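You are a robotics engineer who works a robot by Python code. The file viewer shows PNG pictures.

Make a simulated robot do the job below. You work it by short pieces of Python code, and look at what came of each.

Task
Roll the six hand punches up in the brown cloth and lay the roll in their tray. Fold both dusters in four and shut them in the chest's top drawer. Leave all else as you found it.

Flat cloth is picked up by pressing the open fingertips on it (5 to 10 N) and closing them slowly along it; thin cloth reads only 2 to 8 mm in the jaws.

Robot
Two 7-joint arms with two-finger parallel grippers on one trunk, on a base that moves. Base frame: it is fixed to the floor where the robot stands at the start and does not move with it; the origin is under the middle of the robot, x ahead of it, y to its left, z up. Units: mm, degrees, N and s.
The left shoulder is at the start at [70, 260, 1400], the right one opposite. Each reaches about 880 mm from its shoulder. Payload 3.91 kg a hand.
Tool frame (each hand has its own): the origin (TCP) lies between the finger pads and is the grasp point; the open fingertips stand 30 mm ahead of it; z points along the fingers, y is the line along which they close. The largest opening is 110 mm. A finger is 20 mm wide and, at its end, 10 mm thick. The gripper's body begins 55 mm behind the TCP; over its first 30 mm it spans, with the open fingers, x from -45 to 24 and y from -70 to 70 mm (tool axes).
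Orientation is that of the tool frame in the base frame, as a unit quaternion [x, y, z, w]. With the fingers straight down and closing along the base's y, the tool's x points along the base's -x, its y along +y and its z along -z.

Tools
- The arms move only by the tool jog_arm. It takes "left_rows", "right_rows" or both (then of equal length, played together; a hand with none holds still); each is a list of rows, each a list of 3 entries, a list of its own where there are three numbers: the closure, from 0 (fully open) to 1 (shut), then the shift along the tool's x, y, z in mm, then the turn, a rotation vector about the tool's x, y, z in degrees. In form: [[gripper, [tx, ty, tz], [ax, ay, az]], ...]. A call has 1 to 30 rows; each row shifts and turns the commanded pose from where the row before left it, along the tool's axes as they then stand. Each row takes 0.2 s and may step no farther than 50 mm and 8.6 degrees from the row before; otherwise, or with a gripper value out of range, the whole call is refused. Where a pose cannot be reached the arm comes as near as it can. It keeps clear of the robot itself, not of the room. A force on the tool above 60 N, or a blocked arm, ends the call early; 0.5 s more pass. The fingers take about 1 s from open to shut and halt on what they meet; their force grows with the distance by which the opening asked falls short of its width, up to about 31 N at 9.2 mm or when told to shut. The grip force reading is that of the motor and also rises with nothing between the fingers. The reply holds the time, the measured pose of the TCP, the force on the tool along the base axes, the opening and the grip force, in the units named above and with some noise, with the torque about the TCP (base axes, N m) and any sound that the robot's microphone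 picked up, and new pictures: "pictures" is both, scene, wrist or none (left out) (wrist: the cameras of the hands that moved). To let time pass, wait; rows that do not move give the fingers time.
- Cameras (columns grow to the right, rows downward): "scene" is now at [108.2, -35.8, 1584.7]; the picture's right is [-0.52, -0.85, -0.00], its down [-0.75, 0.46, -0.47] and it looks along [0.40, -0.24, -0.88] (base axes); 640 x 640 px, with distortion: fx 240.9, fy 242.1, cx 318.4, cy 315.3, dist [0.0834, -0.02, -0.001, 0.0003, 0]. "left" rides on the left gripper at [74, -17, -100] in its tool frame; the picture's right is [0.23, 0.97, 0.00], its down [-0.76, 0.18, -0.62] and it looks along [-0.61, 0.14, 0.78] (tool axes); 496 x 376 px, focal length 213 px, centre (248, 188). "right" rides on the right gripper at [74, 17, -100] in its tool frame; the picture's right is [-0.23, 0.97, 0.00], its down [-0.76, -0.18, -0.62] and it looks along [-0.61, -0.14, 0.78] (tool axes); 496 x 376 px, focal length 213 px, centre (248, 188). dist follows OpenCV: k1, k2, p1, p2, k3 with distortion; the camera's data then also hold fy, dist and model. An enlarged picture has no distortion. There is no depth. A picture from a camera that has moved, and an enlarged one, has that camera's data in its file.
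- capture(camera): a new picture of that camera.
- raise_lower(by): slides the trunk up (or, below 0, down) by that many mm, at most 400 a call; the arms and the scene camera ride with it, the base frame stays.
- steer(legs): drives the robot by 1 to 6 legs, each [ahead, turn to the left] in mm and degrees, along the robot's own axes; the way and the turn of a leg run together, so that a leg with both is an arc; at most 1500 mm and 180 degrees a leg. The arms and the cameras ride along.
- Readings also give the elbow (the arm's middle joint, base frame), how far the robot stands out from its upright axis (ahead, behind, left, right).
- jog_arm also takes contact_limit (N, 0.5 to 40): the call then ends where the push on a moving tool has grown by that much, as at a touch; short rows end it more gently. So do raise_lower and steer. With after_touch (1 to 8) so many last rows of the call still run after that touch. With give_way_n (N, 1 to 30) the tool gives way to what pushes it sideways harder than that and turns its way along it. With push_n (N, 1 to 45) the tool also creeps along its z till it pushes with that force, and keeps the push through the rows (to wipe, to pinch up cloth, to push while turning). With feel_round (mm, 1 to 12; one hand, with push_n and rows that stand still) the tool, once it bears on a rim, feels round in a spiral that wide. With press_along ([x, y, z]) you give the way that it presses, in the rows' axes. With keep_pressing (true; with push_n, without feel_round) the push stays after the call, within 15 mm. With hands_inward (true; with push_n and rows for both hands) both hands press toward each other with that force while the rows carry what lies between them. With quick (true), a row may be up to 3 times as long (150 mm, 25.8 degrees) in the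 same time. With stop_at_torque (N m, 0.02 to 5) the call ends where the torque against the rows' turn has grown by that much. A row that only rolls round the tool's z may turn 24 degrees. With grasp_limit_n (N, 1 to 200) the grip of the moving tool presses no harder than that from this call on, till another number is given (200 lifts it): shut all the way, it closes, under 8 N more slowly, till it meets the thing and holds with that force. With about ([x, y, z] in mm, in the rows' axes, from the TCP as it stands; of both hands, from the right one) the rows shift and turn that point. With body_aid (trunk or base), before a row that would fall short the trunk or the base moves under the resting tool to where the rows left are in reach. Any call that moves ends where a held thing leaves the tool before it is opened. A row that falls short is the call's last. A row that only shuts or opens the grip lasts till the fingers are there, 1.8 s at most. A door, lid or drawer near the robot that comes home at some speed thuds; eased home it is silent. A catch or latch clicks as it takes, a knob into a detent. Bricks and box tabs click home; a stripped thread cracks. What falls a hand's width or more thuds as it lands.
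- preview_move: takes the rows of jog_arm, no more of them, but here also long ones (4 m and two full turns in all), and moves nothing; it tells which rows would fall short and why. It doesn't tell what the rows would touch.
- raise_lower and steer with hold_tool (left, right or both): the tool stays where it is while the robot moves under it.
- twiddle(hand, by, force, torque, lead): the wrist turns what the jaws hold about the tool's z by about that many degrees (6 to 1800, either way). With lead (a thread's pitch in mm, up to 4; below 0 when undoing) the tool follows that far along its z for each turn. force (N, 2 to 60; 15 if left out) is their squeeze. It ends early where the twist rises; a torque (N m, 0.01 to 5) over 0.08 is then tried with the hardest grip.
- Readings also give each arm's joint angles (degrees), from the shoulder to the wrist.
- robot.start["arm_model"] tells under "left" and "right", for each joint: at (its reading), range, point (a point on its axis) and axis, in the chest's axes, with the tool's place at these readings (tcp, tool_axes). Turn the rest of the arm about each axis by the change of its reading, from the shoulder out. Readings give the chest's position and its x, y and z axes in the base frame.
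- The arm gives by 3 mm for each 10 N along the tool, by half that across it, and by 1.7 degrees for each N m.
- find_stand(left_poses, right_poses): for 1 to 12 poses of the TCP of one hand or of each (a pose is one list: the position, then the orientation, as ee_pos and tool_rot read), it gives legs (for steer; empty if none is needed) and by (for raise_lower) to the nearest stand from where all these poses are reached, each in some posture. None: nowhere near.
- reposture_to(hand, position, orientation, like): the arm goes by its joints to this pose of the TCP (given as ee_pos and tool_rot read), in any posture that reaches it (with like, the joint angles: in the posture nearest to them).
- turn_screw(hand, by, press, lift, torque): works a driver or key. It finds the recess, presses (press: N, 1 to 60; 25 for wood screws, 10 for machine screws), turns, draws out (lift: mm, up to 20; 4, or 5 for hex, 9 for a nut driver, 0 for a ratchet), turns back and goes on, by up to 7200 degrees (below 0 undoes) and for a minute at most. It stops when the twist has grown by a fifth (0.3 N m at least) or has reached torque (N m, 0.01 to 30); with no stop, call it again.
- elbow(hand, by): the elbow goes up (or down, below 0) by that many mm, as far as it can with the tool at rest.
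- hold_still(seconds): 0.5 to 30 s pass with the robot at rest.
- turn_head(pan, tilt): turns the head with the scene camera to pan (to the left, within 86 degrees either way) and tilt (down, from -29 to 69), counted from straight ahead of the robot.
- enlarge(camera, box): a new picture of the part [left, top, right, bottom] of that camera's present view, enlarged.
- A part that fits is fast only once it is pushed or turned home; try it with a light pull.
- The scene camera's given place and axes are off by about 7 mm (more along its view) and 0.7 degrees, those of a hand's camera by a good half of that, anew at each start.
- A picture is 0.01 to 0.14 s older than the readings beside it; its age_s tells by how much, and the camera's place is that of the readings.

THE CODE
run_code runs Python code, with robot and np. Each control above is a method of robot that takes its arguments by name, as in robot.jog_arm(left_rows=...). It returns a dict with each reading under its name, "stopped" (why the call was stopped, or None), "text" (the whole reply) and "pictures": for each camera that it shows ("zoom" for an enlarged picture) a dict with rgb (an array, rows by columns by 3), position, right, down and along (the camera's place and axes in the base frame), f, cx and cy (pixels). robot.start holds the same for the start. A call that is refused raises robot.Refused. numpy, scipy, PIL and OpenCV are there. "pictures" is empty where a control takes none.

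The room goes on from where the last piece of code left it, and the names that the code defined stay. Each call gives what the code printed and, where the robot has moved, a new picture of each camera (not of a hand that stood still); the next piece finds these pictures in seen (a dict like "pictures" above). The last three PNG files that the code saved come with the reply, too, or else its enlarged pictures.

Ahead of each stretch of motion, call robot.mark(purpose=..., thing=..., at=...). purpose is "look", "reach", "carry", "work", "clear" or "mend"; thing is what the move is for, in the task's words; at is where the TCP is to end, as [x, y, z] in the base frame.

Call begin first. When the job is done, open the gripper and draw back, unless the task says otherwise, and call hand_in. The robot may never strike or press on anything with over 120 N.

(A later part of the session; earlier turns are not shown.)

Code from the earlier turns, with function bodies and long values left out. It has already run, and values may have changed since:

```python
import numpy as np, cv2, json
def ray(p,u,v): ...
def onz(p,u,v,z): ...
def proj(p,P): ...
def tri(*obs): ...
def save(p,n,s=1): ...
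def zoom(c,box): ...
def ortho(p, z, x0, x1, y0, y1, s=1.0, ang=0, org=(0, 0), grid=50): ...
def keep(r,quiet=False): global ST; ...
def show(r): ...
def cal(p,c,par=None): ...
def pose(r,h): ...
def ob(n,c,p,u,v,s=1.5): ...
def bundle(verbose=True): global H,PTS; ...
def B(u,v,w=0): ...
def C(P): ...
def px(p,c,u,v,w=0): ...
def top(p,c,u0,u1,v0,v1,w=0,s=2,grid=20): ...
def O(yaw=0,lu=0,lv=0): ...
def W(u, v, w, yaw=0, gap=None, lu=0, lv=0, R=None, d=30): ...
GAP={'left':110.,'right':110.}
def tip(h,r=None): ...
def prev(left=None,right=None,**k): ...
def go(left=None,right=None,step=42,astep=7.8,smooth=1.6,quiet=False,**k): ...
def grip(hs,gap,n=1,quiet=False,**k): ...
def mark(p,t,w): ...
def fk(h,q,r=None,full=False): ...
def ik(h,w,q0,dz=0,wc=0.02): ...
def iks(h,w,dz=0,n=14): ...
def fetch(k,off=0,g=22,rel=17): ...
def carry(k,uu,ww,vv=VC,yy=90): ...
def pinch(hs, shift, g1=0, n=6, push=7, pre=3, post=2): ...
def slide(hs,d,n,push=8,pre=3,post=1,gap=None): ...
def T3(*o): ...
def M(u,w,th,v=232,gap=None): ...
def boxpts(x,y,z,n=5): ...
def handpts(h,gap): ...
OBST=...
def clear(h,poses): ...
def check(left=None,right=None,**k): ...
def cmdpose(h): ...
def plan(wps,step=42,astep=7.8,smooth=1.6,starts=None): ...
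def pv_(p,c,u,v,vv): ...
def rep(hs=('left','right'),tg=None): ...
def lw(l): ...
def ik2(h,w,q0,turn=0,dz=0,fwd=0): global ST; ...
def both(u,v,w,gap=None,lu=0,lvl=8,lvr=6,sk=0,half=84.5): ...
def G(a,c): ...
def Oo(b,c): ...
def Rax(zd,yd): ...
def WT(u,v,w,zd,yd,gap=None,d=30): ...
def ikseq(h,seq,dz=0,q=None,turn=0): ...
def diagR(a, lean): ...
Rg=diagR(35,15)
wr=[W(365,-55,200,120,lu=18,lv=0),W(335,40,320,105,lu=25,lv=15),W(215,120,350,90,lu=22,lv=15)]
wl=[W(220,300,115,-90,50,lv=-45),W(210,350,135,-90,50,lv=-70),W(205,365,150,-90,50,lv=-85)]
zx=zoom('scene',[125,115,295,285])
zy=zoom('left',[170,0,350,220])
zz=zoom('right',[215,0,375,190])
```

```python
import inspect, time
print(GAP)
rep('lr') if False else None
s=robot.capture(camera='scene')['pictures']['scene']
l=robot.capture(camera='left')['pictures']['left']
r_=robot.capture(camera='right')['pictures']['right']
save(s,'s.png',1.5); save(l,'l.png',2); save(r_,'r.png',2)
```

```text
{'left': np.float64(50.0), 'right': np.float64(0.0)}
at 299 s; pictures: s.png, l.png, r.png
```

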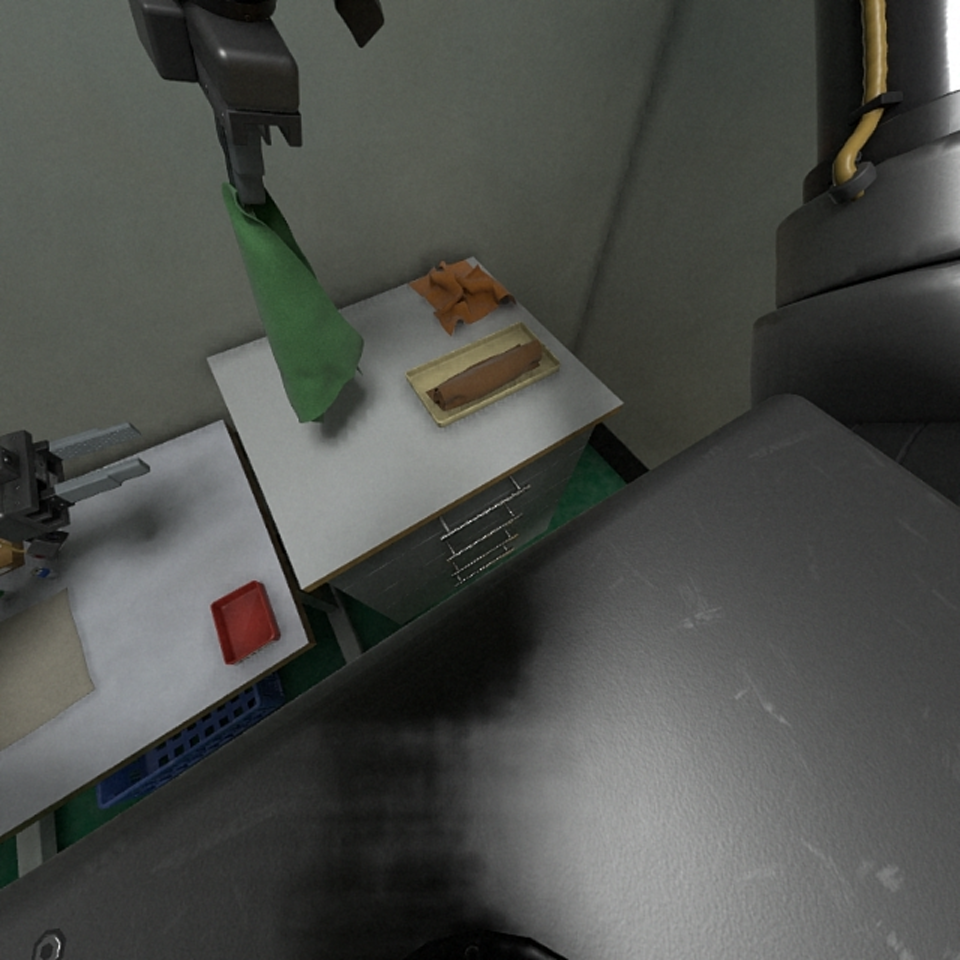

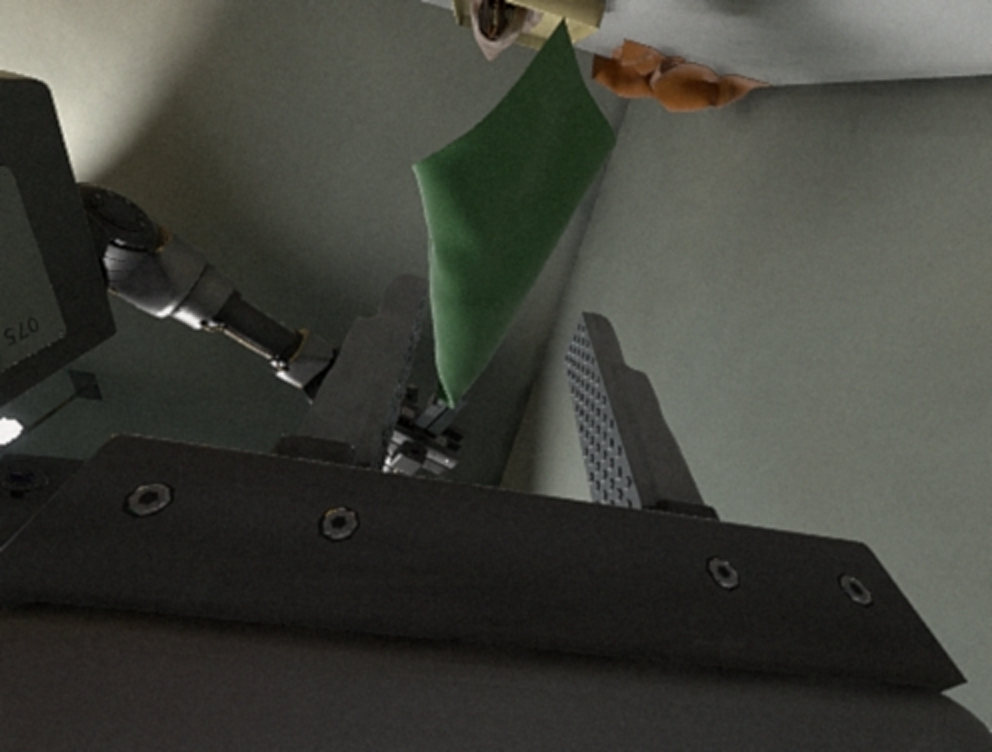

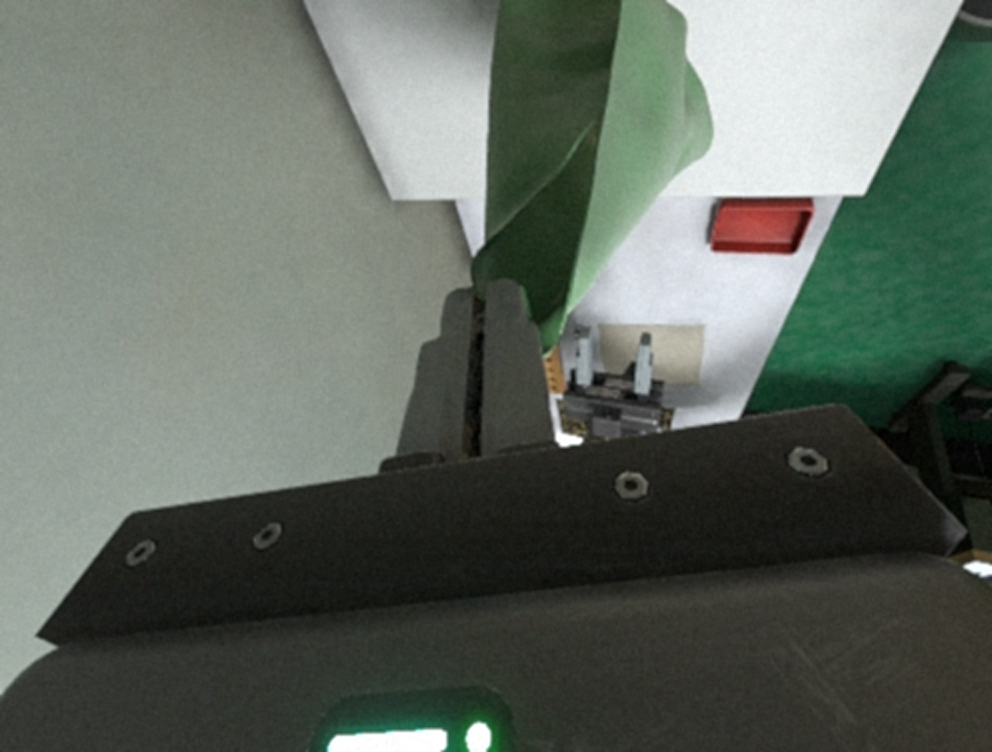

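```python
zx=zoom('scene',[125,115,295,285]); save(zx,'zx.png',1.4)
zy=zoom('left',[170,0,350,220]); save(zy,'zy.png',2)
zz=zoom('right',[215,0,375,190]); save(zz,'zz.png',2)
print(zx['rgb'].shape, zy['rgb'].shape, zz['rgb'].shape)
rep()
print(T3(('scene',zx,463/1.4,868/1.4),('left',zy,572/2,30/2)))
print(OBST)
```

```text
(640, 640, 3) (376, 496, 3) (376, 496, 3)
t 294.9 stopped: None []
  left tip [204.7 364.8 150. ]  F [0.  0.3 0.4] gap 49.1 gf 0.1 elb [-43. 746. 264.] q [ 68.  57. -86.  93. -11.  51.  62.]
  right tip [215.9 119.9 351. ]  F [-0.2 -1.6 -0.4] gap 2.3 gf 30.9 elb [  12. -175.  583.] q [130.  20. -97. 100. -70.  19.  84.]
(array([223.3, 175. ,  42.5]), [0.0, 0.0])
{'top': ((3, 528), (-309, 309), (-31, -2.5)), 'body': ((30, 528), (-300, 300), (-900, -31)), 'tray': ((128, 280), (-266, 10), (-3, 17)), 'wall': ((535, 600), (-900, 900), (-900, 900)), 'side': ((-80, 500), (350, 900), (-260, -165))}
at 299 s; pictures: zx.png, zy.png, zz.png
```

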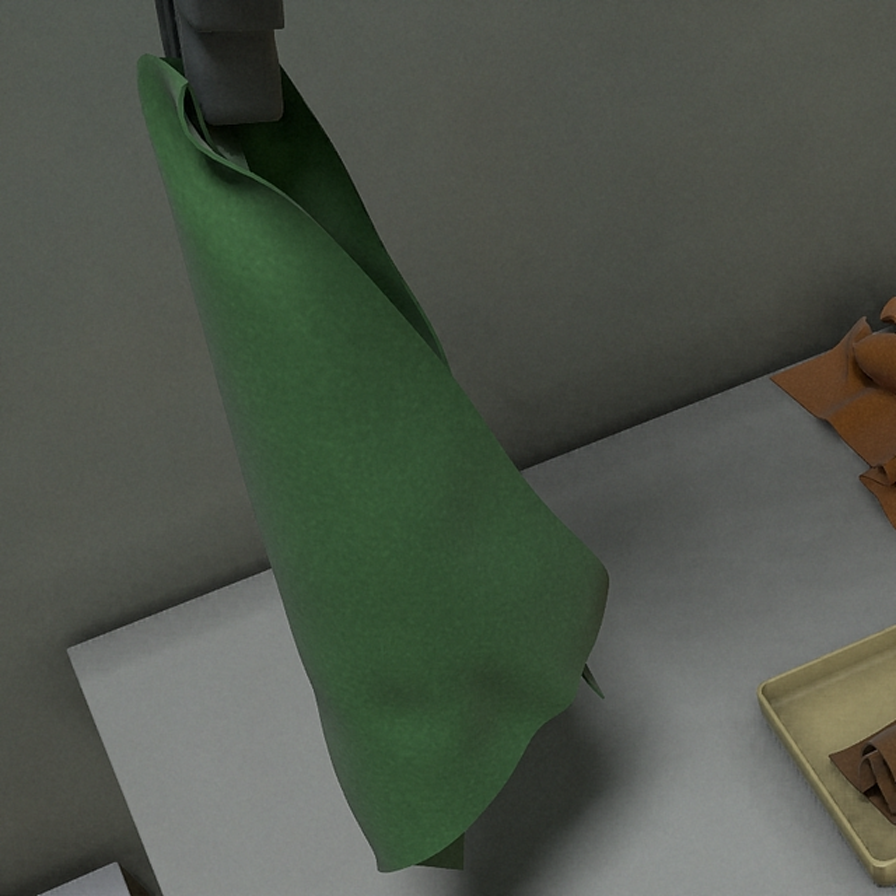

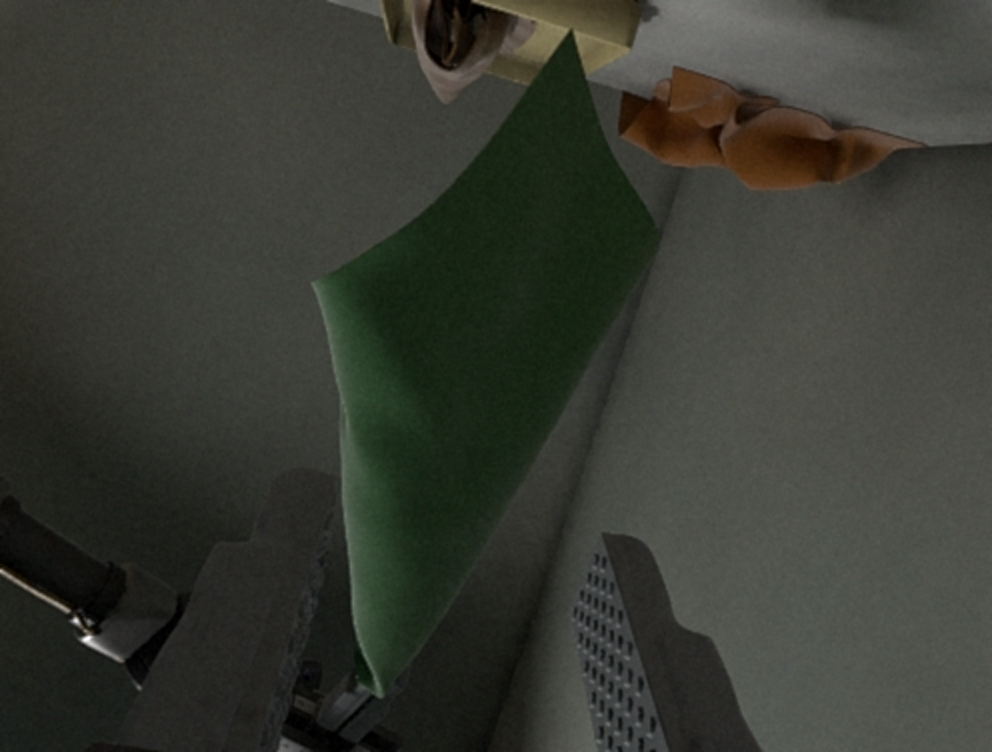

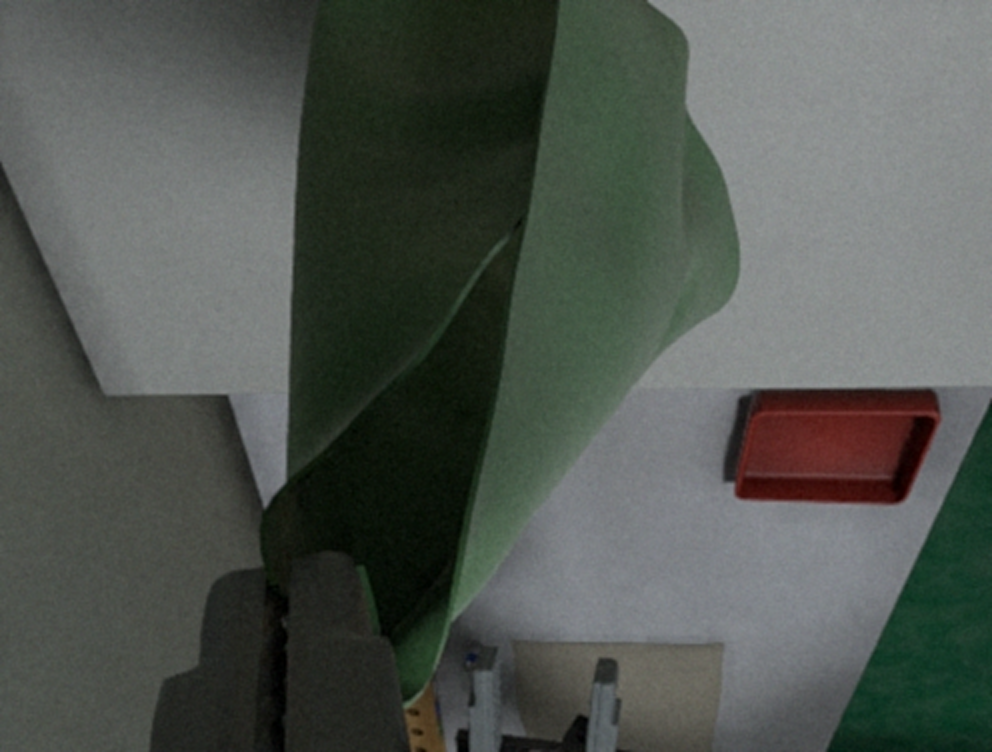

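```python
import dis
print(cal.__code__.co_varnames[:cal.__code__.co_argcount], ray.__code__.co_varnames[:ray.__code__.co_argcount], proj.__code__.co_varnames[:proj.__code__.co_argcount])
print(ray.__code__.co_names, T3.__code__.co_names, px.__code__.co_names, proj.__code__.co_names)
try:
    print(ray(zx,'scene',400,400))
except Exception as e: print('e1',e)
try:
    print(ray(cal(zx,'scene'),400,400))
except Exception as e: print('e2',e)
```

```text
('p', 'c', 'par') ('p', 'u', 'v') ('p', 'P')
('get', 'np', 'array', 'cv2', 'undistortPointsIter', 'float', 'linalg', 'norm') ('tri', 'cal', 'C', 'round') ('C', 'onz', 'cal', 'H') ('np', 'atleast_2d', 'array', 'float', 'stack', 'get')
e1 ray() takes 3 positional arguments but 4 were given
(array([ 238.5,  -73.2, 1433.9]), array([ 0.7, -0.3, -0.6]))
at 299 s; pictures: none, as the robot has not moved
```

```python
def rayC(pic,cam,u,v):
    o,d=ray(cal(pic,cam),u,v); oc=C(o); dc=C(o+d*100)-oc
    return oc,dc/np.linalg.norm(dc)
def planeC(pic,cam,a,b):
    o,d1=rayC(pic,cam,*a); _,d2=rayC(pic,cam,*b); n=np.cross(d1,d2); return o,n/np.linalg.norm(n)
def hit(r,pl):
    o,d=r;p,n=pl; return o+d*((p-o)@n/(d@n))
def projC(pic,cam,P):
    return proj(cal(pic,cam),B(*P))
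pl=planeC(zz,'right',(557/2,0),(470/2,510/2))
for p in [(260,175),(350,262),(440,360),(520,470),(608,575),(604,698)]:
    r=rayC(zx,'scene',p[0]/1.4,p[1]/1.4)
    P=hit(r,pl); print(p,P.round(0), np.linalg.norm(P-np.array([216,120,351])).round(0), projC(zz,'right',P)*2, projC(zy,'left',P)*2)
print(rayC(zx,'scene',300,300), rayC(zz,'right',200,100), rayC(zy,'left',200,100))
print(T3(('scene',zx,385/1.4,870/1.4),('left',zy,314/2,284/2)))
print(T3(('scene',zx,385/1.4,870/1.4),('right',zz,738/2,280/2)))
```

```text
(260, 175) [191. 124. 342.] 27.0 [[454.8 599.2]] [[357.2 646.5]]
(350, 262) [191. 112. 316.] 44.0 [[481.7 441.7]] [[366.1 600.2]]
(440, 360) [192.  99. 281.] 77.0 [[511.7 265.8]] [[378.5 540.9]]
(520, 470) [194.  89. 236.] 121.0 [[540.6  96. ]] [[396.9 464.1]]
(608, 575) [196.  72. 182.] 177.0 [[573.4 -96.2]] [[419.7 362.1]]
(604, 698) [206.  89. 118.] 235.0 [[569.9 -75.9]] [[464.5 241.1]]
(array([-223. ,  151.5,  533.9]), array([ 0.8, -0.1, -0.5])) (array([159.8,  19.1, 441.7]), array([ 0.3,  0.4, -0.9])) (array([187.4, 496.4,  90.6]), array([-0., -1.,  0.]))
(array([150.5, 195. , 137.6]), [0.9, 0.9])
(array([150.1, 189.5, 133.8]), [6.9, 6.9])
at 299 s; pictures: none, as the robot has not moved
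```

```python
am=robot.start['arm_model']['right']
print(am)
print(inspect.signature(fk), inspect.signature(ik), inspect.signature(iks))
print(ST.keys())
print({k:v for k,v in ST.items() if k not in ('pictures','text')})
w=W(216,120,351,90,lu=22,lv=15); print(w)
```

```text
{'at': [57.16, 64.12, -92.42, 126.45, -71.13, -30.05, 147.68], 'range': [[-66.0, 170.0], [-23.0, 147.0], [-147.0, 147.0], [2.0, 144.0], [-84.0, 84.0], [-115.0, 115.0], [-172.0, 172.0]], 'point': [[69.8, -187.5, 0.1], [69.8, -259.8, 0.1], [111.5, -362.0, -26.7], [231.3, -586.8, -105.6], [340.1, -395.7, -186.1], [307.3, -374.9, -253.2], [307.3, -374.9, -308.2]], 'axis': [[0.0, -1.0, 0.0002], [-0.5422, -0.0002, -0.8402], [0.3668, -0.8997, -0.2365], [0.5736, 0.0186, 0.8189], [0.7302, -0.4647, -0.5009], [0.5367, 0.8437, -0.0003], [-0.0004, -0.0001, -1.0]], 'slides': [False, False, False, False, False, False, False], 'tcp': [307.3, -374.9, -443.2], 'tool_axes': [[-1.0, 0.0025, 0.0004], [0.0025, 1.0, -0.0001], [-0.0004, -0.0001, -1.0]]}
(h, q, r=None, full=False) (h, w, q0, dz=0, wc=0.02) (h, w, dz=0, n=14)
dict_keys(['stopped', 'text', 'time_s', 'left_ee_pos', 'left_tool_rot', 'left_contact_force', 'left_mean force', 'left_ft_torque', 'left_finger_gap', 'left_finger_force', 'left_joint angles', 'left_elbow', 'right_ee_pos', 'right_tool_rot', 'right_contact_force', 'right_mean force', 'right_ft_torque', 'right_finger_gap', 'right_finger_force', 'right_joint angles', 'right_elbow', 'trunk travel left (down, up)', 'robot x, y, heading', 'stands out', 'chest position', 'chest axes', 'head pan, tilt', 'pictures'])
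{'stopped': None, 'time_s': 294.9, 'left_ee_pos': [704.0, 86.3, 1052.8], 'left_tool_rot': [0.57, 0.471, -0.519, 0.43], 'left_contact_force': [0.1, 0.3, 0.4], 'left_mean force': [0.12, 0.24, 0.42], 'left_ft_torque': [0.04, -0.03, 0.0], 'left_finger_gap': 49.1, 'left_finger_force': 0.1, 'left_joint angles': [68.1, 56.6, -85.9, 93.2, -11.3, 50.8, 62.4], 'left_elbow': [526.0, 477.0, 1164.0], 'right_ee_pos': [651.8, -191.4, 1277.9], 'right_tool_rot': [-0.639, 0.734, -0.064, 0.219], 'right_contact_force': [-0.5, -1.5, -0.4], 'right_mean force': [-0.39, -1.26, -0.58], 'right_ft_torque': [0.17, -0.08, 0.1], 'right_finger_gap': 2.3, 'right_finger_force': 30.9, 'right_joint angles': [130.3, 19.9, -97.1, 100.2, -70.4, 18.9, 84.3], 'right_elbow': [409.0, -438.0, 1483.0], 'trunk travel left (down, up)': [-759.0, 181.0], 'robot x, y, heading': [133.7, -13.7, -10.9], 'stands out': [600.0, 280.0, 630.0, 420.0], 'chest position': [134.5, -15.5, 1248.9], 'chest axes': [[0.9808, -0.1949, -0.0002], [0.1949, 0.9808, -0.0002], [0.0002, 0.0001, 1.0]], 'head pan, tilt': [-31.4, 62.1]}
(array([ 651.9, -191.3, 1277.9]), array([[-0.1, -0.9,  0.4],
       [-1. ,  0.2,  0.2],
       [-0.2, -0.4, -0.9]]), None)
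at 299 s; pictures: none, as the robot has not moved
```

```python
ql=np.array(ST['left_joint angles']); qr=np.array(ST['right_joint angles'])
def rotz(a):
    a=np.radians(a); return np.array([[np.cos(a),-np.sin(a),0],[np.sin(a),np.cos(a),0],[0,0,1]])
def LV(u,v,w,az,el=0,gap=None,roll=0):
    # left hand pointing along azimuth az (0=+u, -90=-v), el down-tilt, camera down
    z=rotz(az)@np.array([np.cos(np.radians(el)),0,-np.sin(np.radians(el))]); y=rotz(az)@np.array([0,1.,0])
    if roll:
        x=np.cross(y,z); y=y*np.cos(np.radians(roll))-x*np.sin(np.radians(roll))
    return WT(u,v,w,z,y,gap)
print(np.round(LV(205,365,150,-90,5)[1],2)); print(np.round(W(205,365,150,-90,lv=-85)[1],2))
for (u,v,w) in [(170,130,130),(230,180,150),(200,220,150),(120,180,150)]:
    for az in (-30,0,20,40):
        res=ik('left',LV(u,v,w,az,5),ql)
        print((u,v,w),az,res if not isinstance(res,tuple) else [np.round(x,1) for x in res])
for pos in [(216,120,351),(250,150,370),(250,180,370)]:
  for yaw,lu,lv in [(0,22,15),(0,15,-10),(0,15,-22),(-15,15,0),(-25,22,15)]:
    res=ik('right',W(*pos,yaw,lu=lu,lv=lv),np.r_[qr[:6],160])
    print(pos,yaw,lu,lv,[np.round(x,1) for x in res])
```

```text
[[ 0.   1.  -0.2]
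 [ 0.1 -0.2 -1. ]
 [-1.   0.  -0.1]]
[[ 0.   1.  -0.2]
 [ 0.1 -0.2 -1. ]
 [-1.  -0.  -0.1]]
(170, 130, 130) -30 [array([ 18. ,   6.3, -64.4, 124.4,  44.1, -44.9,  -9.3]), np.float64(0.0), np.float64(19.6)]
(170, 130, 130) 0 [array([  3.4, -22.2, -60.1, 110.4,  67.7, -16. , -41.5]), np.float64(0.0), np.float64(0.8)]
(170, 130, 130) 20 [array([  75.1,   -4.8, -110. ,  105.9,    0. , -115. ,  113.2]), np.float64(63.9), np.float64(0.0)]
(170, 130, 130) 40 [array([  69.7,   -9.8, -103.3,   90.6,    0. , -115. ,  111.6]), np.float64(105.3), np.float64(0.0)]
(230, 180, 150) -30 [array([ 30.7,  18.9, -63.2, 122.7,  31.3, -49. ,  16.1]), np.float64(0.0), np.float64(21.3)]
(230, 180, 150) 0 [array([ 13. , -17.3, -52.7, 112.7,  67.1, -27.4, -40.1]), np.float64(0.0), np.float64(5.7)]
(230, 180, 150) 20 [array([ 18.9, -23. , -58.1,  97.1,  84. , -12.9, -35.1]), np.float64(14.9), np.float64(0.0)]
(230, 180, 150) 40 [array([  73.2,   -2.7, -101.2,   92.2,    0. , -115. ,  109. ]), np.float64(81.0), np.float64(0.0)]
(200, 220, 150) -30 [array([ 25.7,  24.5, -61. , 130.7,  31.6, -49.2,  14.1]), np.float64(0.0), np.float64(13.3)]
(200, 220, 150) 0 [array([  6.7, -15.1, -51. , 123.3,  65.2, -28.3, -46. ]), np.float64(0.0), np.float64(7.9)]
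(200, 220, 150) 20 [array([  80. ,    9. , -111.1,  118.1,    0. , -115. ,  114.1]), np.float64(53.5), np.float64(0.0)]
(200, 220, 150) 40 [array([  74.1,    7.1, -102.7,  108.4,    0. , -115. ,  110.8]), np.float64(98.5), np.float64(0.0)]
(120, 180, 150) -30 [array([  4.9,   5.6, -55.9, 138.9,  40.1, -48.5, -22. ]), np.float64(0.0), np.float64(5.1)]
(120, 180, 150) 0 [array([ -6.5, -20.4, -61.5, 127.3,  65.7, -15.5, -53.9]), np.float64(0.0), np.float64(2.6)]
(120, 180, 150) 20 [array([  2. , -23. , -68.5, 113. ,  84. ,   1. , -45.4]), np.float64(18.6), np.float64(0.0)]
(120, 180, 150) 40 [array([  72.4,    4. , -103.9,  117. ,    0. , -115. ,  112.5]), np.float64(138.4), np.float64(0.0)]
(216, 120, 351) 0 22 15 [array([125.1,  20. , -88.7,  99. , -78.4,  15.7, 172. ]), np.float64(0.0), np.float64(0.0)]
(216, 120, 351) 0 15 -10 [array([ 142.7,   -4.8, -122. ,   82. ,  -72.9,   40.5,  168.2]), np.float64(0.0), np.float64(3.8)]
(216, 120, 351) 0 15 -22 [array([ 144.6,  -17.2, -132.5,   74.6,  -76.2,   47.8,  162.9]), np.float64(0.0), np.float64(5.8)]
(216, 120, 351) -15 15 0 [array([ 134. ,    3.4, -107. ,   77.6,  -84. ,   34.4,  172. ]), np.float64(16.8), np.float64(0.0)]
(216, 120, 351) -25 22 15 [array([123.7,  16.3, -89.2,  82.4, -84. ,  25.4, 172. ]), np.float64(48.3), np.float64(0.0)]
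(250, 150, 370) 0 22 15 [array([ 132.2,   12.9, -102.3,   87.4,  -67.3,   23.6,  169.1]), np.float64(0.0), np.float64(2.9)]
(250, 150, 370) 0 15 -10 [array([ 141.4,  -14.5, -130.5,   63.9,  -73.5,   50. ,  158.2]), np.float64(0.0), np.float64(8.5)]
(250, 150, 370) 0 15 -22 [array([ 139.6,  -23. , -135.3,   55.9,  -84. ,   50.1,  149.2]), np.float64(9.9), np.float64(0.0)]
(250, 150, 370) -15 15 0 [array([ 135.1,   -3.1, -111.5,   67.3,  -81.1,   36.5,  172. ]), np.float64(0.0), np.float64(0.0)]
(250, 150, 370) -25 22 15 [array([125. ,   9. , -91. ,  71. , -84. ,  24.4, 172. ]), np.float64(31.4), np.float64(0.0)]
(250, 180, 370) 0 22 15 [array([ 131.6,    8.7, -101.4,   84.1,  -67.8,   23.5,  170.1]), np.float64(0.0), np.float64(1.9)]
(250, 180, 370) 0 15 -10 [array([ 141.2,  -20.1, -134. ,   57.9,  -72.5,   55.1,  157.9]), np.float64(0.0), np.float64(2.9)]
(250, 180, 370) 0 15 -22 [array([ 139.2,  -23. , -130. ,   55.5,  -84. ,   46.4,  152.2]), np.float64(21.3), np.float64(0.0)]
(250, 180, 370) -15 15 0 [array([ 135.4,   -8.1, -113.5,   62.3,  -80.2,   39.4,  172. ]), np.float64(0.0), np.float64(0.0)]
(250, 180, 370) -25 22 15 [array([125.3,   3.9, -91.7,  66. , -84. ,  25.1, 172. ]), np.float64(32.1), np.float64(0.0)]
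at 299 s; pictures: none, as the robot has not moved
```

```python
def clean(yaw,a,b):
    # lean given in the cloth frame of yaw 90 -> world
    d=rotz(yaw-90)@np.array([a,b,0]); return d[0],d[1]
for pos in [(216,120,355),(170,110,355),(130,100,355)]:
  for yaw,a,b in [(90,15,-25),(60,15,-25),(30,15,-25),(30,20,-15),(10,20,-15),(10,20,0)]:
    lu,lv=clean(yaw,a,b)
    res=ik('right',W(*pos,yaw,lu=lu,lv=lv),np.r_[qr[:6],165-yaw])
    print(pos,yaw,(a,b),round(lu),round(lv),[np.round(x,0) for x in res])
```

```text
(216, 120, 355) 90 (15, -25) 15 -25 [array([ 147.,  -22., -139.,   74.,  -72.,   53.,   73.]), np.float64(0.0), np.float64(1.0)]
(216, 120, 355) 60 (15, -25) 0 -29 [array([ 141.,  -23., -142.,   63.,  -84.,   60.,   83.]), np.float64(26.0), np.float64(0.0)]
(216, 120, 355) 30 (15, -25) -14 -25 [array([ 139.,  -23., -147.,   60.,  -84.,   71.,  103.]), np.float64(48.0), np.float64(0.0)]
(216, 120, 355) 30 (20, -15) -3 -25 [array([ 140.,  -23., -145.,   60.,  -84.,   66.,  108.]), np.float64(24.0), np.float64(0.0)]
(216, 120, 355) 10 (20, -15) -11 -22 [array([ 139.,  -23., -147.,   58.,  -84.,   71.,  124.]), np.float64(38.0), np.float64(0.0)]
(216, 120, 355) 10 (20, 0) 3 -20 [array([ 143.,  -23., -147.,   63.,  -74.,   68.,  138.]), np.float64(2.0), np.float64(0.0)]
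(170, 110, 355) 90 (15, -25) 15 -25 [array([ 151.,  -16., -131.,   87.,  -72.,   49.,   82.]), np.float64(0.0), np.float64(7.0)]
(170, 110, 355) 60 (15, -25) 0 -29 [array([ 146.,  -23., -140.,   72.,  -84.,   63.,   86.]), np.float64(10.0), np.float64(0.0)]
(170, 110, 355) 30 (15, -25) -14 -25 [array([ 144.,  -23., -147.,   68.,  -83.,   75.,  105.]), np.float64(30.0), np.float64(0.0)]
(170, 110, 355) 30 (20, -15) -3 -25 [array([ 145.,  -23., -143.,   69.,  -84.,   69.,  111.]), np.float64(7.0), np.float64(0.0)]
(170, 110, 355) 10 (20, -15) -11 -22 [array([ 143.,  -23., -147.,   67.,  -84.,   75.,  125.]), np.float64(19.0), np.float64(0.0)]
(170, 110, 355) 10 (20, 0) 3 -20 [array([ 148.,  -16., -136.,   79.,  -73.,   61.,  149.]), np.float64(0.0), np.float64(7.0)]
(130, 100, 355) 90 (15, -25) 15 -25 [array([ 155.,  -12., -125.,   98.,  -71.,   48.,   89.]), np.float64(0.0), np.float64(11.0)]
(130, 100, 355) 60 (15, -25) 0 -29 [array([ 154.,  -23., -140.,   84.,  -71.,   67.,   99.]), np.float64(0.0), np.float64(0.0)]
(130, 100, 355) 30 (15, -25) -14 -25 [array([ 149.,  -23., -147.,   77.,  -76.,   79.,  111.]), np.float64(14.0), np.float64(0.0)]
(130, 100, 355) 30 (20, -15) -3 -25 [array([ 152.,  -20., -141.,   83.,  -71.,   70.,  127.]), np.float64(0.0), np.float64(3.0)]
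(130, 100, 355) 10 (20, -15) -11 -22 [array([ 149.,  -23., -147.,   76.,  -79.,   79.,  130.]), np.float64(3.0), np.float64(0.0)]
(130, 100, 355) 10 (20, 0) 3 -20 [array([ 151.,  -10., -128.,   90.,  -73.,   57.,  157.]), np.float64(0.0), np.float64(11.0)]
at 299 s; pictures: none, as the robot has not moved
```

```python
tg=W(145,100,358,45,lu=0,lv=-24)
print(check(right=[tg],astep=5))
```

```text
right near: {}
14 rows: every row is in reach
None
at 299 s; pictures: scene
```

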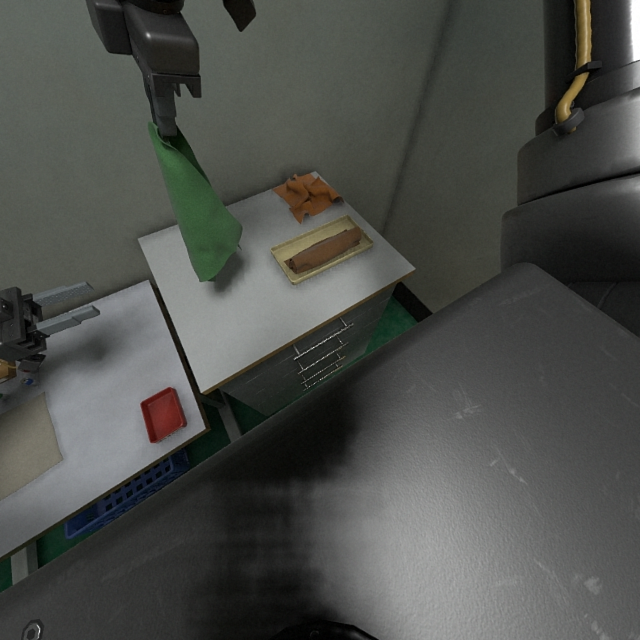

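```python
mark('carry','green duster',tg)
go(right=[tg],astep=5)
zx=zoom('scene',[105,130,315,340]); save(zx,'zx.png',1.4)
zy=zoom('left',[130,0,350,220]); save(zy,'zy.png',2)
```

```text
t 302.1 stopped: None []
  right tip [148.7  99.9 357.3]  err [ 2.7 -0.9 -0.3] F [-0.5 -0.3  0.7] gap 2.3 gf 30.8 elb [-69.  50. 649.] q [ 150.  -16. -134.   82.  -76.   62.  111.]
at 303 s; pictures: scene, right, zx.png, zy.png
```

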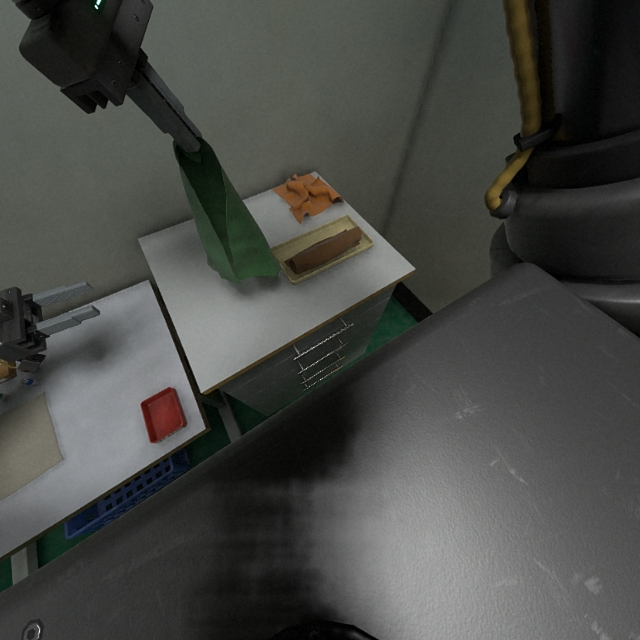

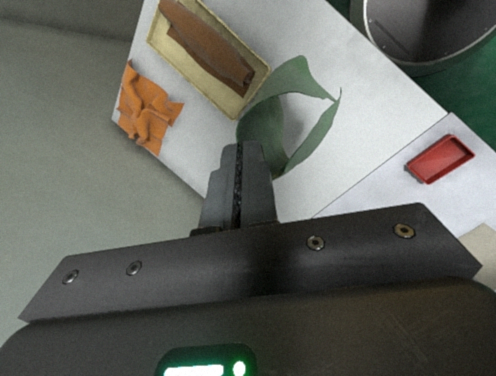

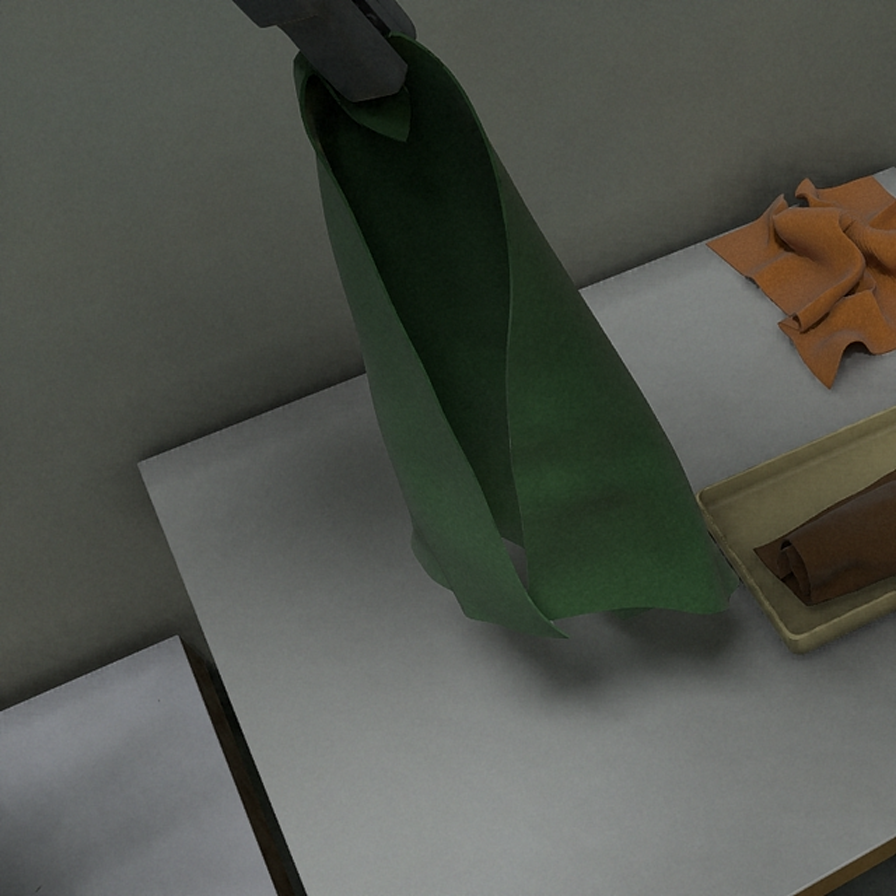

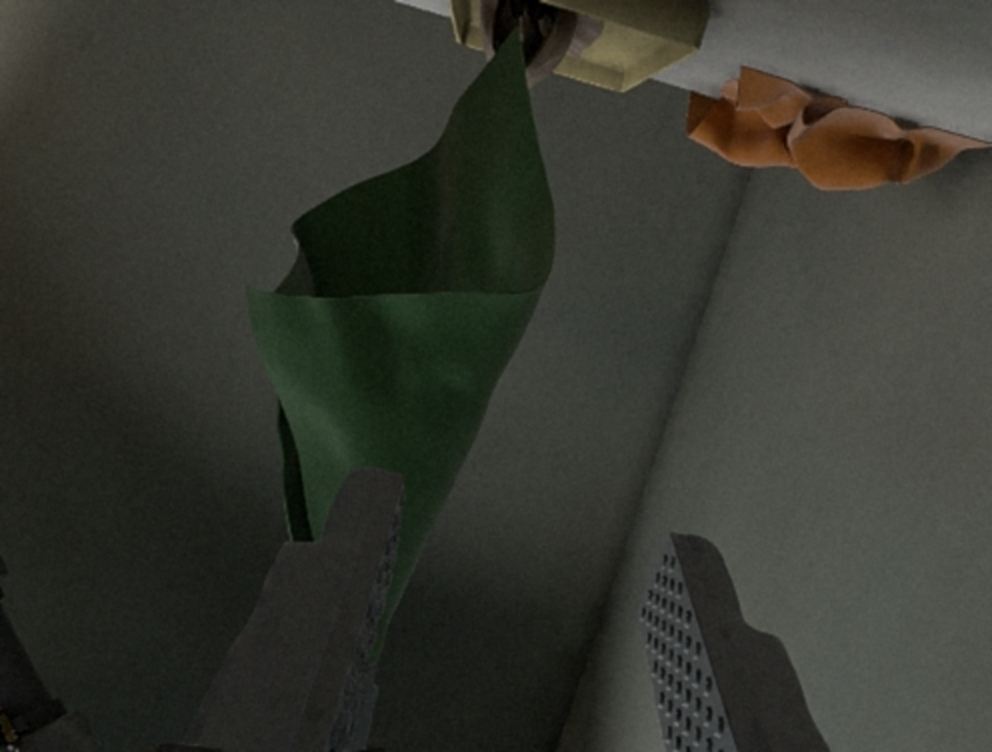

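```python
zz=zoom('right',[230,45,370,185]); save(zz,'zz.png',2)
print(T3(('scene',zx,568/1.4,637/1.4),('left',zy,248/2,287/2)))
```

```text
(array([ 84.7, 129. , 164.1]), [3.0, 3.0])
at 305 s; pictures: zz.png
```

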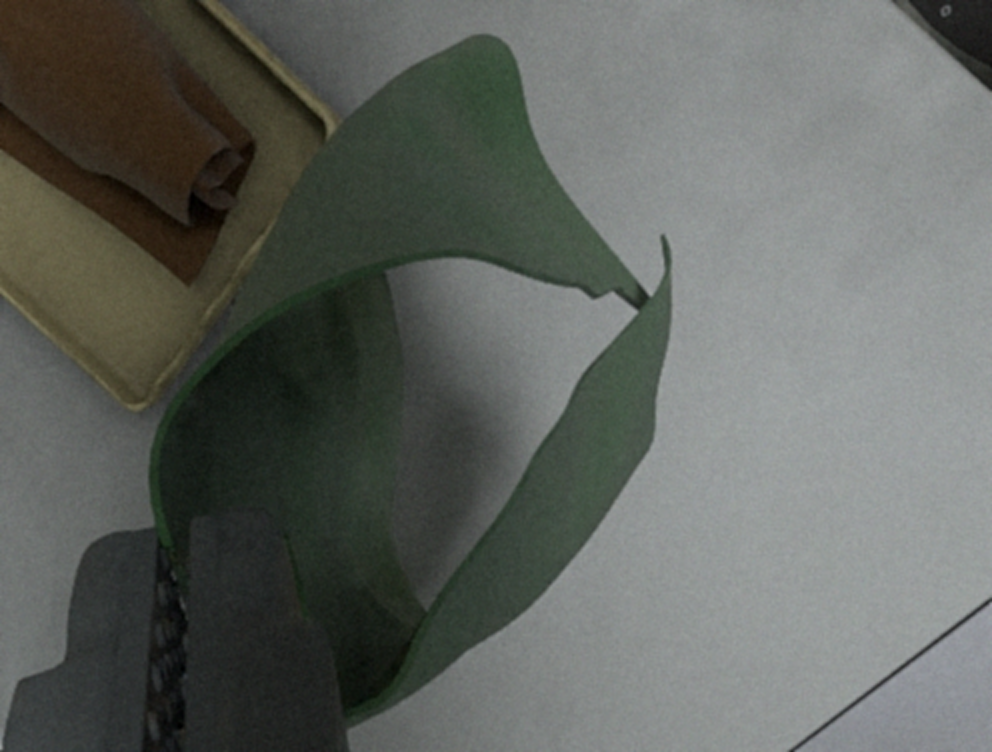

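```python
print(T3(('scene',zx,568/1.4,637/1.4),('left',zy,248/2,287/2),('right',zz,663/2,235/2)))
for p in [(663,235),(670,265),(670,310),(653,440),(530,605),(645,305),(615,292),(595,296),(520,70),(485,35)]:
    print(p, np.round(px(zz,'right',p[0]/2,p[1]/2,164),0), np.round(px(zz,'right',p[0]/2,p[1]/2,145),0))
print(T3(('scene',zx,468/1.4,618/1.4),('right',zz,653/2,440/2)))
print(T3(('scene',zx,725/1.4,610/1.4),('right',zz,495/2,36/2),('left',zy,293/2,232/2)))
```

```text
(array([ 87.5, 125.5, 163.3]), [3.3, 5.9, 6.4])
(663, 235) [ 92. 121. 164.] [ 92. 121. 145.]
(670, 265) [ 96. 127. 164.] [ 96. 128. 145.]
(670, 310) [103. 135. 164.] [104. 136. 145.]
(653, 440) [128. 154. 164.] [130. 157. 145.]
(530, 605) [181. 162. 164.] [187. 165. 145.]
(645, 305) [106. 129. 164.] [107. 130. 145.]
(615, 292) [108. 121. 164.] [109. 122. 145.]
(595, 296) [112. 118. 164.] [113. 119. 145.]
(520, 70) [ 86.  69. 164.] [ 86.  67. 145.]
(485, 35) [ 86.  58. 164.] [ 86.  55. 145.]
(array([129.1, 158.2, 155.4]), [2.8, 2.8])
(array([ 83.8,  58.3, 142.9]), [2.6, 2.0, 1.3])
at 305 s; pictures: none, as the robot has not moved
```

```python
qr=np.array(ST['right_joint angles'])
for pos in [(150,100,358),(170,90,340),(170,100,325),(190,70,330)]:
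  for yaw,a,b in [(0,10,-15),(0,17,-17),(-10,12,-15),(-20,12,-15)]:
    lu,lv=clean(yaw,a,b)
    res=ik('right',W(*pos,yaw,lu=lu,lv=lv),np.r_[qr[:6],150-yaw])
    print(pos,yaw,(a,b),round(lu),round(lv),[np.round(x,0) for x in res])
for (u,v,w) in [(110,160,165),(130,160,135),(150,150,135)]:
    for az in (-45,-30,-15):
      for el in (0,20):
        res=ik('left',LV(u,v,w,az,el),ql)
        print((u,v,w),az,el,[np.round(x,0) for x in res])
```

```text
(150, 100, 358) 0 (10, -15) -15 -10 [array([ 145.,  -16., -147.,   72.,  -72.,   83.,  144.]), np.float64(3.0), np.float64(0.0)]
(150, 100, 358) 0 (17, -17) -17 -17 [array([ 145.,  -19., -147.,   71.,  -81.,   81.,  136.]), np.float64(17.0), np.float64(0.0)]
(150, 100, 358) -10 (12, -15) -17 -9 [array([ 145.,  -15., -147.,   73.,  -70.,   84.,  156.]), np.float64(6.0), np.float64(0.0)]
(150, 100, 358) -20 (12, -15) -18 -6 [array([ 145.,  -13., -147.,   73.,  -65.,   86.,  170.]), np.float64(5.0), np.float64(0.0)]
(170, 90, 340) 0 (10, -15) -15 -10 [array([ 141.,  -15., -147.,   68.,  -78.,   80.,  137.]), np.float64(5.0), np.float64(0.0)]
(170, 90, 340) 0 (17, -17) -17 -17 [array([ 140.,  -18., -147.,   68.,  -84.,   77.,  133.]), np.float64(18.0), np.float64(0.0)]
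(170, 90, 340) -10 (12, -15) -17 -9 [array([ 141.,  -15., -147.,   69.,  -76.,   81.,  149.]), np.float64(8.0), np.float64(0.0)]
(170, 90, 340) -20 (12, -15) -18 -6 [array([ 141.,  -12., -147.,   69.,  -71.,   83.,  163.]), np.float64(7.0), np.float64(0.0)]
(170, 100, 325) 0 (10, -15) -15 -10 [array([ 139.,  -17., -147.,   68.,  -76.,   80.,  141.]), np.float64(1.0), np.float64(0.0)]
(170, 100, 325) 0 (17, -17) -17 -17 [array([ 139.,  -20., -147.,   66.,  -84.,   78.,  133.]), np.float64(15.0), np.float64(0.0)]
(170, 100, 325) -10 (12, -15) -17 -9 [array([ 139.,  -16., -147.,   68.,  -74.,   81.,  152.]), np.float64(5.0), np.float64(0.0)]
(170, 100, 325) -20 (12, -15) -18 -6 [array([ 139.,  -14., -147.,   69.,  -70.,   83.,  166.]), np.float64(3.0), np.float64(0.0)]
(190, 70, 330) 0 (10, -15) -15 -10 [array([ 137.,  -14., -147.,   64.,  -84.,   77.,  131.]), np.float64(9.0), np.float64(0.0)]
(190, 70, 330) 0 (17, -17) -17 -17 [array([ 138.,  -16., -147.,   66.,  -84.,   73.,  132.]), np.float64(21.0), np.float64(0.0)]
(190, 70, 330) -10 (12, -15) -17 -9 [array([ 137.,  -13., -147.,   64.,  -84.,   77.,  141.]), np.float64(12.0), np.float64(0.0)]
(190, 70, 330) -20 (12, -15) -18 -6 [array([ 137.,  -11., -147.,   66.,  -79.,   79.,  155.]), np.float64(12.0), np.float64(0.0)]
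(110, 160, 165) -45 0 [array([ 24.,  25., -69., 137.,  27., -42.,  15.]), np.float64(0.0), np.float64(7.0)]
(110, 160, 165) -45 20 [array([ 69.,  29., -91., 142., -11., -72.,  86.]), np.float64(0.0), np.float64(2.0)]
(110, 160, 165) -30 0 [array([  5.,   4., -60., 138.,  42., -41., -24.]), np.float64(0.0), np.float64(6.0)]
(110, 160, 165) -30 20 [array([ 46.,  16., -68., 142., -28., -95.,  81.]), np.float64(0.0), np.float64(2.0)]
(110, 160, 165) -15 0 [array([ -3., -10., -63., 133.,  56., -27., -45.]), np.float64(0.0), np.float64(11.0)]
(110, 160, 165) -15 20 [array([  36.,    1.,  -58.,  138.,  -50., -115.,   90.]), np.float64(0.0), np.float64(0.0)]
(130, 160, 135) -45 0 [array([ 24.,  27., -69., 131.,  24., -35.,  20.]), np.float64(0.0), np.float64(13.0)]
(130, 160, 135) -45 20 [array([ 44.,  28., -66., 137., -20., -65.,  69.]), np.float64(0.0), np.float64(7.0)]
(130, 160, 135) -30 0 [array([  8.,  10., -62., 131.,  41., -37., -13.]), np.float64(0.0), np.float64(13.0)]
(130, 160, 135) -30 20 [array([ 55.,  18., -76., 137., -44., -90., 107.]), np.float64(0.0), np.float64(7.0)]
(130, 160, 135) -15 0 [array([ -0.,  -6., -62., 127.,  54., -25., -35.]), np.float64(0.0), np.float64(17.0)]
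(130, 160, 135) -15 20 [array([  52.,   10.,  -78.,  134.,  -36., -110.,  103.]), np.float64(0.0), np.float64(5.0)]
(150, 150, 135) -45 0 [array([ 28.,  26., -70., 128.,  24., -35.,  23.]), np.float64(0.0), np.float64(16.0)]
(150, 150, 135) -45 20 [array([ 49.,  27., -70., 133., -18., -62.,  71.]), np.float64(0.0), np.float64(11.0)]
(150, 150, 135) -30 0 [array([ 13.,   9., -63., 128.,  41., -37.,  -9.]), np.float64(0.0), np.float64(16.0)]
(150, 150, 135) -30 20 [array([ 63.,  18., -82., 133., -43., -87., 115.]), np.float64(0.0), np.float64(11.0)]
(150, 150, 135) -15 0 [array([  4.,  -6., -61., 124.,  55., -27., -32.]), np.float64(0.0), np.float64(17.0)]
(150, 150, 135) -15 20 [array([  57.,   10.,  -82.,  130.,  -31., -107.,  104.]), np.float64(0.0), np.float64(8.0)]
at 305 s; pictures: none, as the robot has not moved
```

```python
tr=W(158,105,340,-12,lu=-13,lv=-6)
tl=LV(92,232,142,-50,8,gap=50)
print([np.round(x,0) for x in ik('left',tl,ql)])
check(left=[tl],right=[tr],astep=5)
```

```text
[array([ 23.,  43., -58., 143.,   2., -40.,  41.]), np.float64(0.0), np.float64(1.0)]
  left near: {}
  right near: {}
14 rows: right hand would fall short: row 3, 4, 5, 6, 7, 8, 9, 10, 11, 12, 13 (row 3: the arm would meet the robot's body; short by 2.0 mm and 5.0 degrees; another posture of the arm reaches the last pose; with body_aid the robot looks for a place from which the rows are in reach)
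at 305 s; pictures: scene
```

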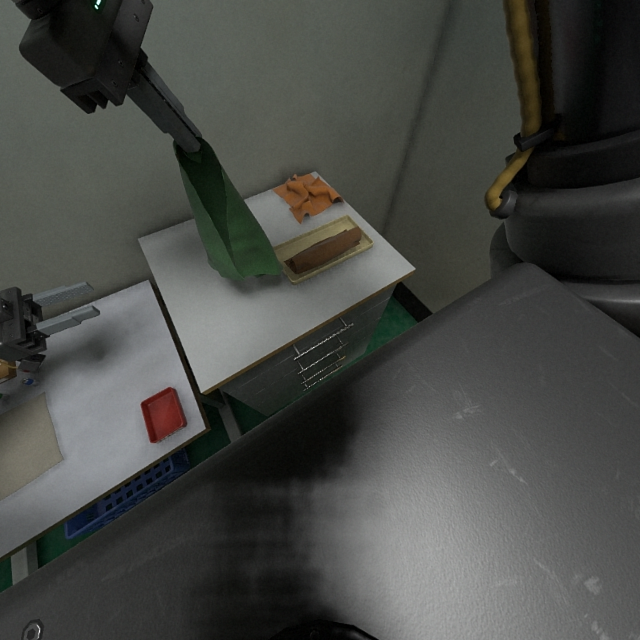

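```python
for pos,yaw,lu,lv in [((158,80,330),-12,-13,-6),((165,95,325),-12,-8,-4),((170,70,330),-12,-10,-4),((170,60,335),-15,-12,-3),((180,90,325),-12,-5,-2)]:
    print(pos,yaw,lu,lv); prev(right=[W(*pos,yaw,lu=lu,lv=lv)],astep=5)
```

```text
(158, 80, 330) -12 -13 -6
14 rows: every row is in reach
(165, 95, 325) -12 -8 -4
14 rows: every row is in reach
(170, 70, 330) -12 -10 -4
14 rows: every row is in reach
(170, 60, 335) -15 -12 -3
15 rows: every row is in reach
(180, 90, 325) -12 -5 -2
14 rows: every row is in reach
at 305 s; pictures: scene
```

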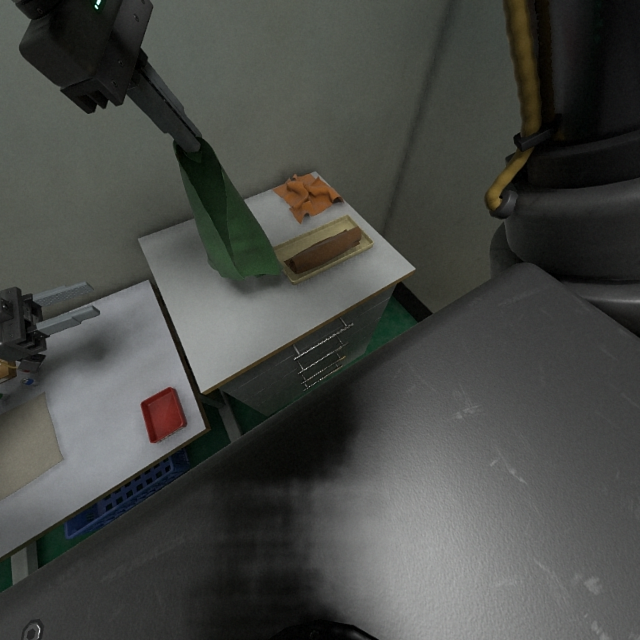

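```python
tr=W(160,85,332,-12,lu=-11,lv=-5)
tl=LV(100,222,135,-52,8,gap=50)
check(left=[tl],right=[tr],astep=5)
```

```text
left near: {}
  right near: {}
14 rows: every row is in reach
at 305 s; pictures: scene
```

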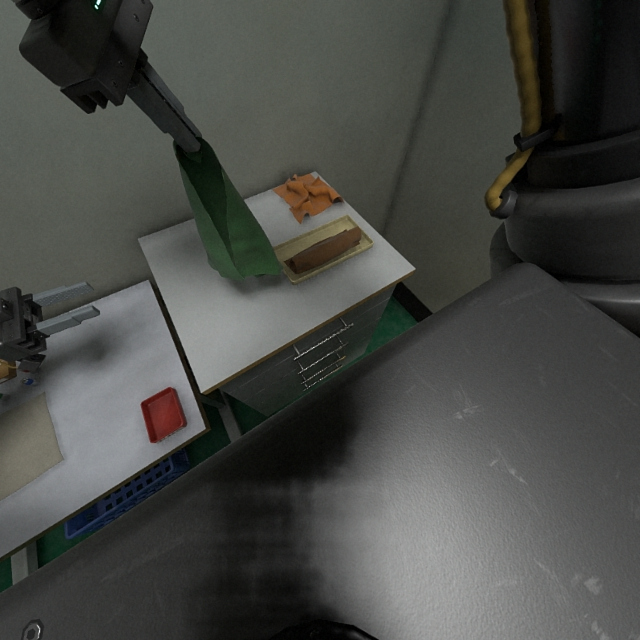

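```python
mark('reach','green duster',tl)
go(left=[tl],right=[tr],astep=5)
zx=zoom('scene',[105,130,315,340]); save(zx,'zx.png',1.4)
zy=zoom('left',[110,20,390,300]); save(zy,'zy.png',2)
zz=zoom('right',[200,20,400,220]); save(zz,'zz.png',2)
```

```text
t 308.3 stopped: None []
  left tip [100.3 222.5 135.4]  err [0.3 0.5 0.3] F [ 0.2  0.1 -0.1] gap 49.1 gf 0.0 elb [-71. 698. 137.] q [ 41.  46. -84. 140.  20. -36.  40.]
  right tip [159.9  85.  331.5]  err [-0.   0.2 -0.6] F [0.2 0.4 0. ] gap 2.3 gf 31.1 elb [-14. -27. 626.] q [ 141.   -4. -132.   78.  -75.   67.  164.]
at 310 s; pictures: scene, right, left, zx.png, zy.png, zz.png
```

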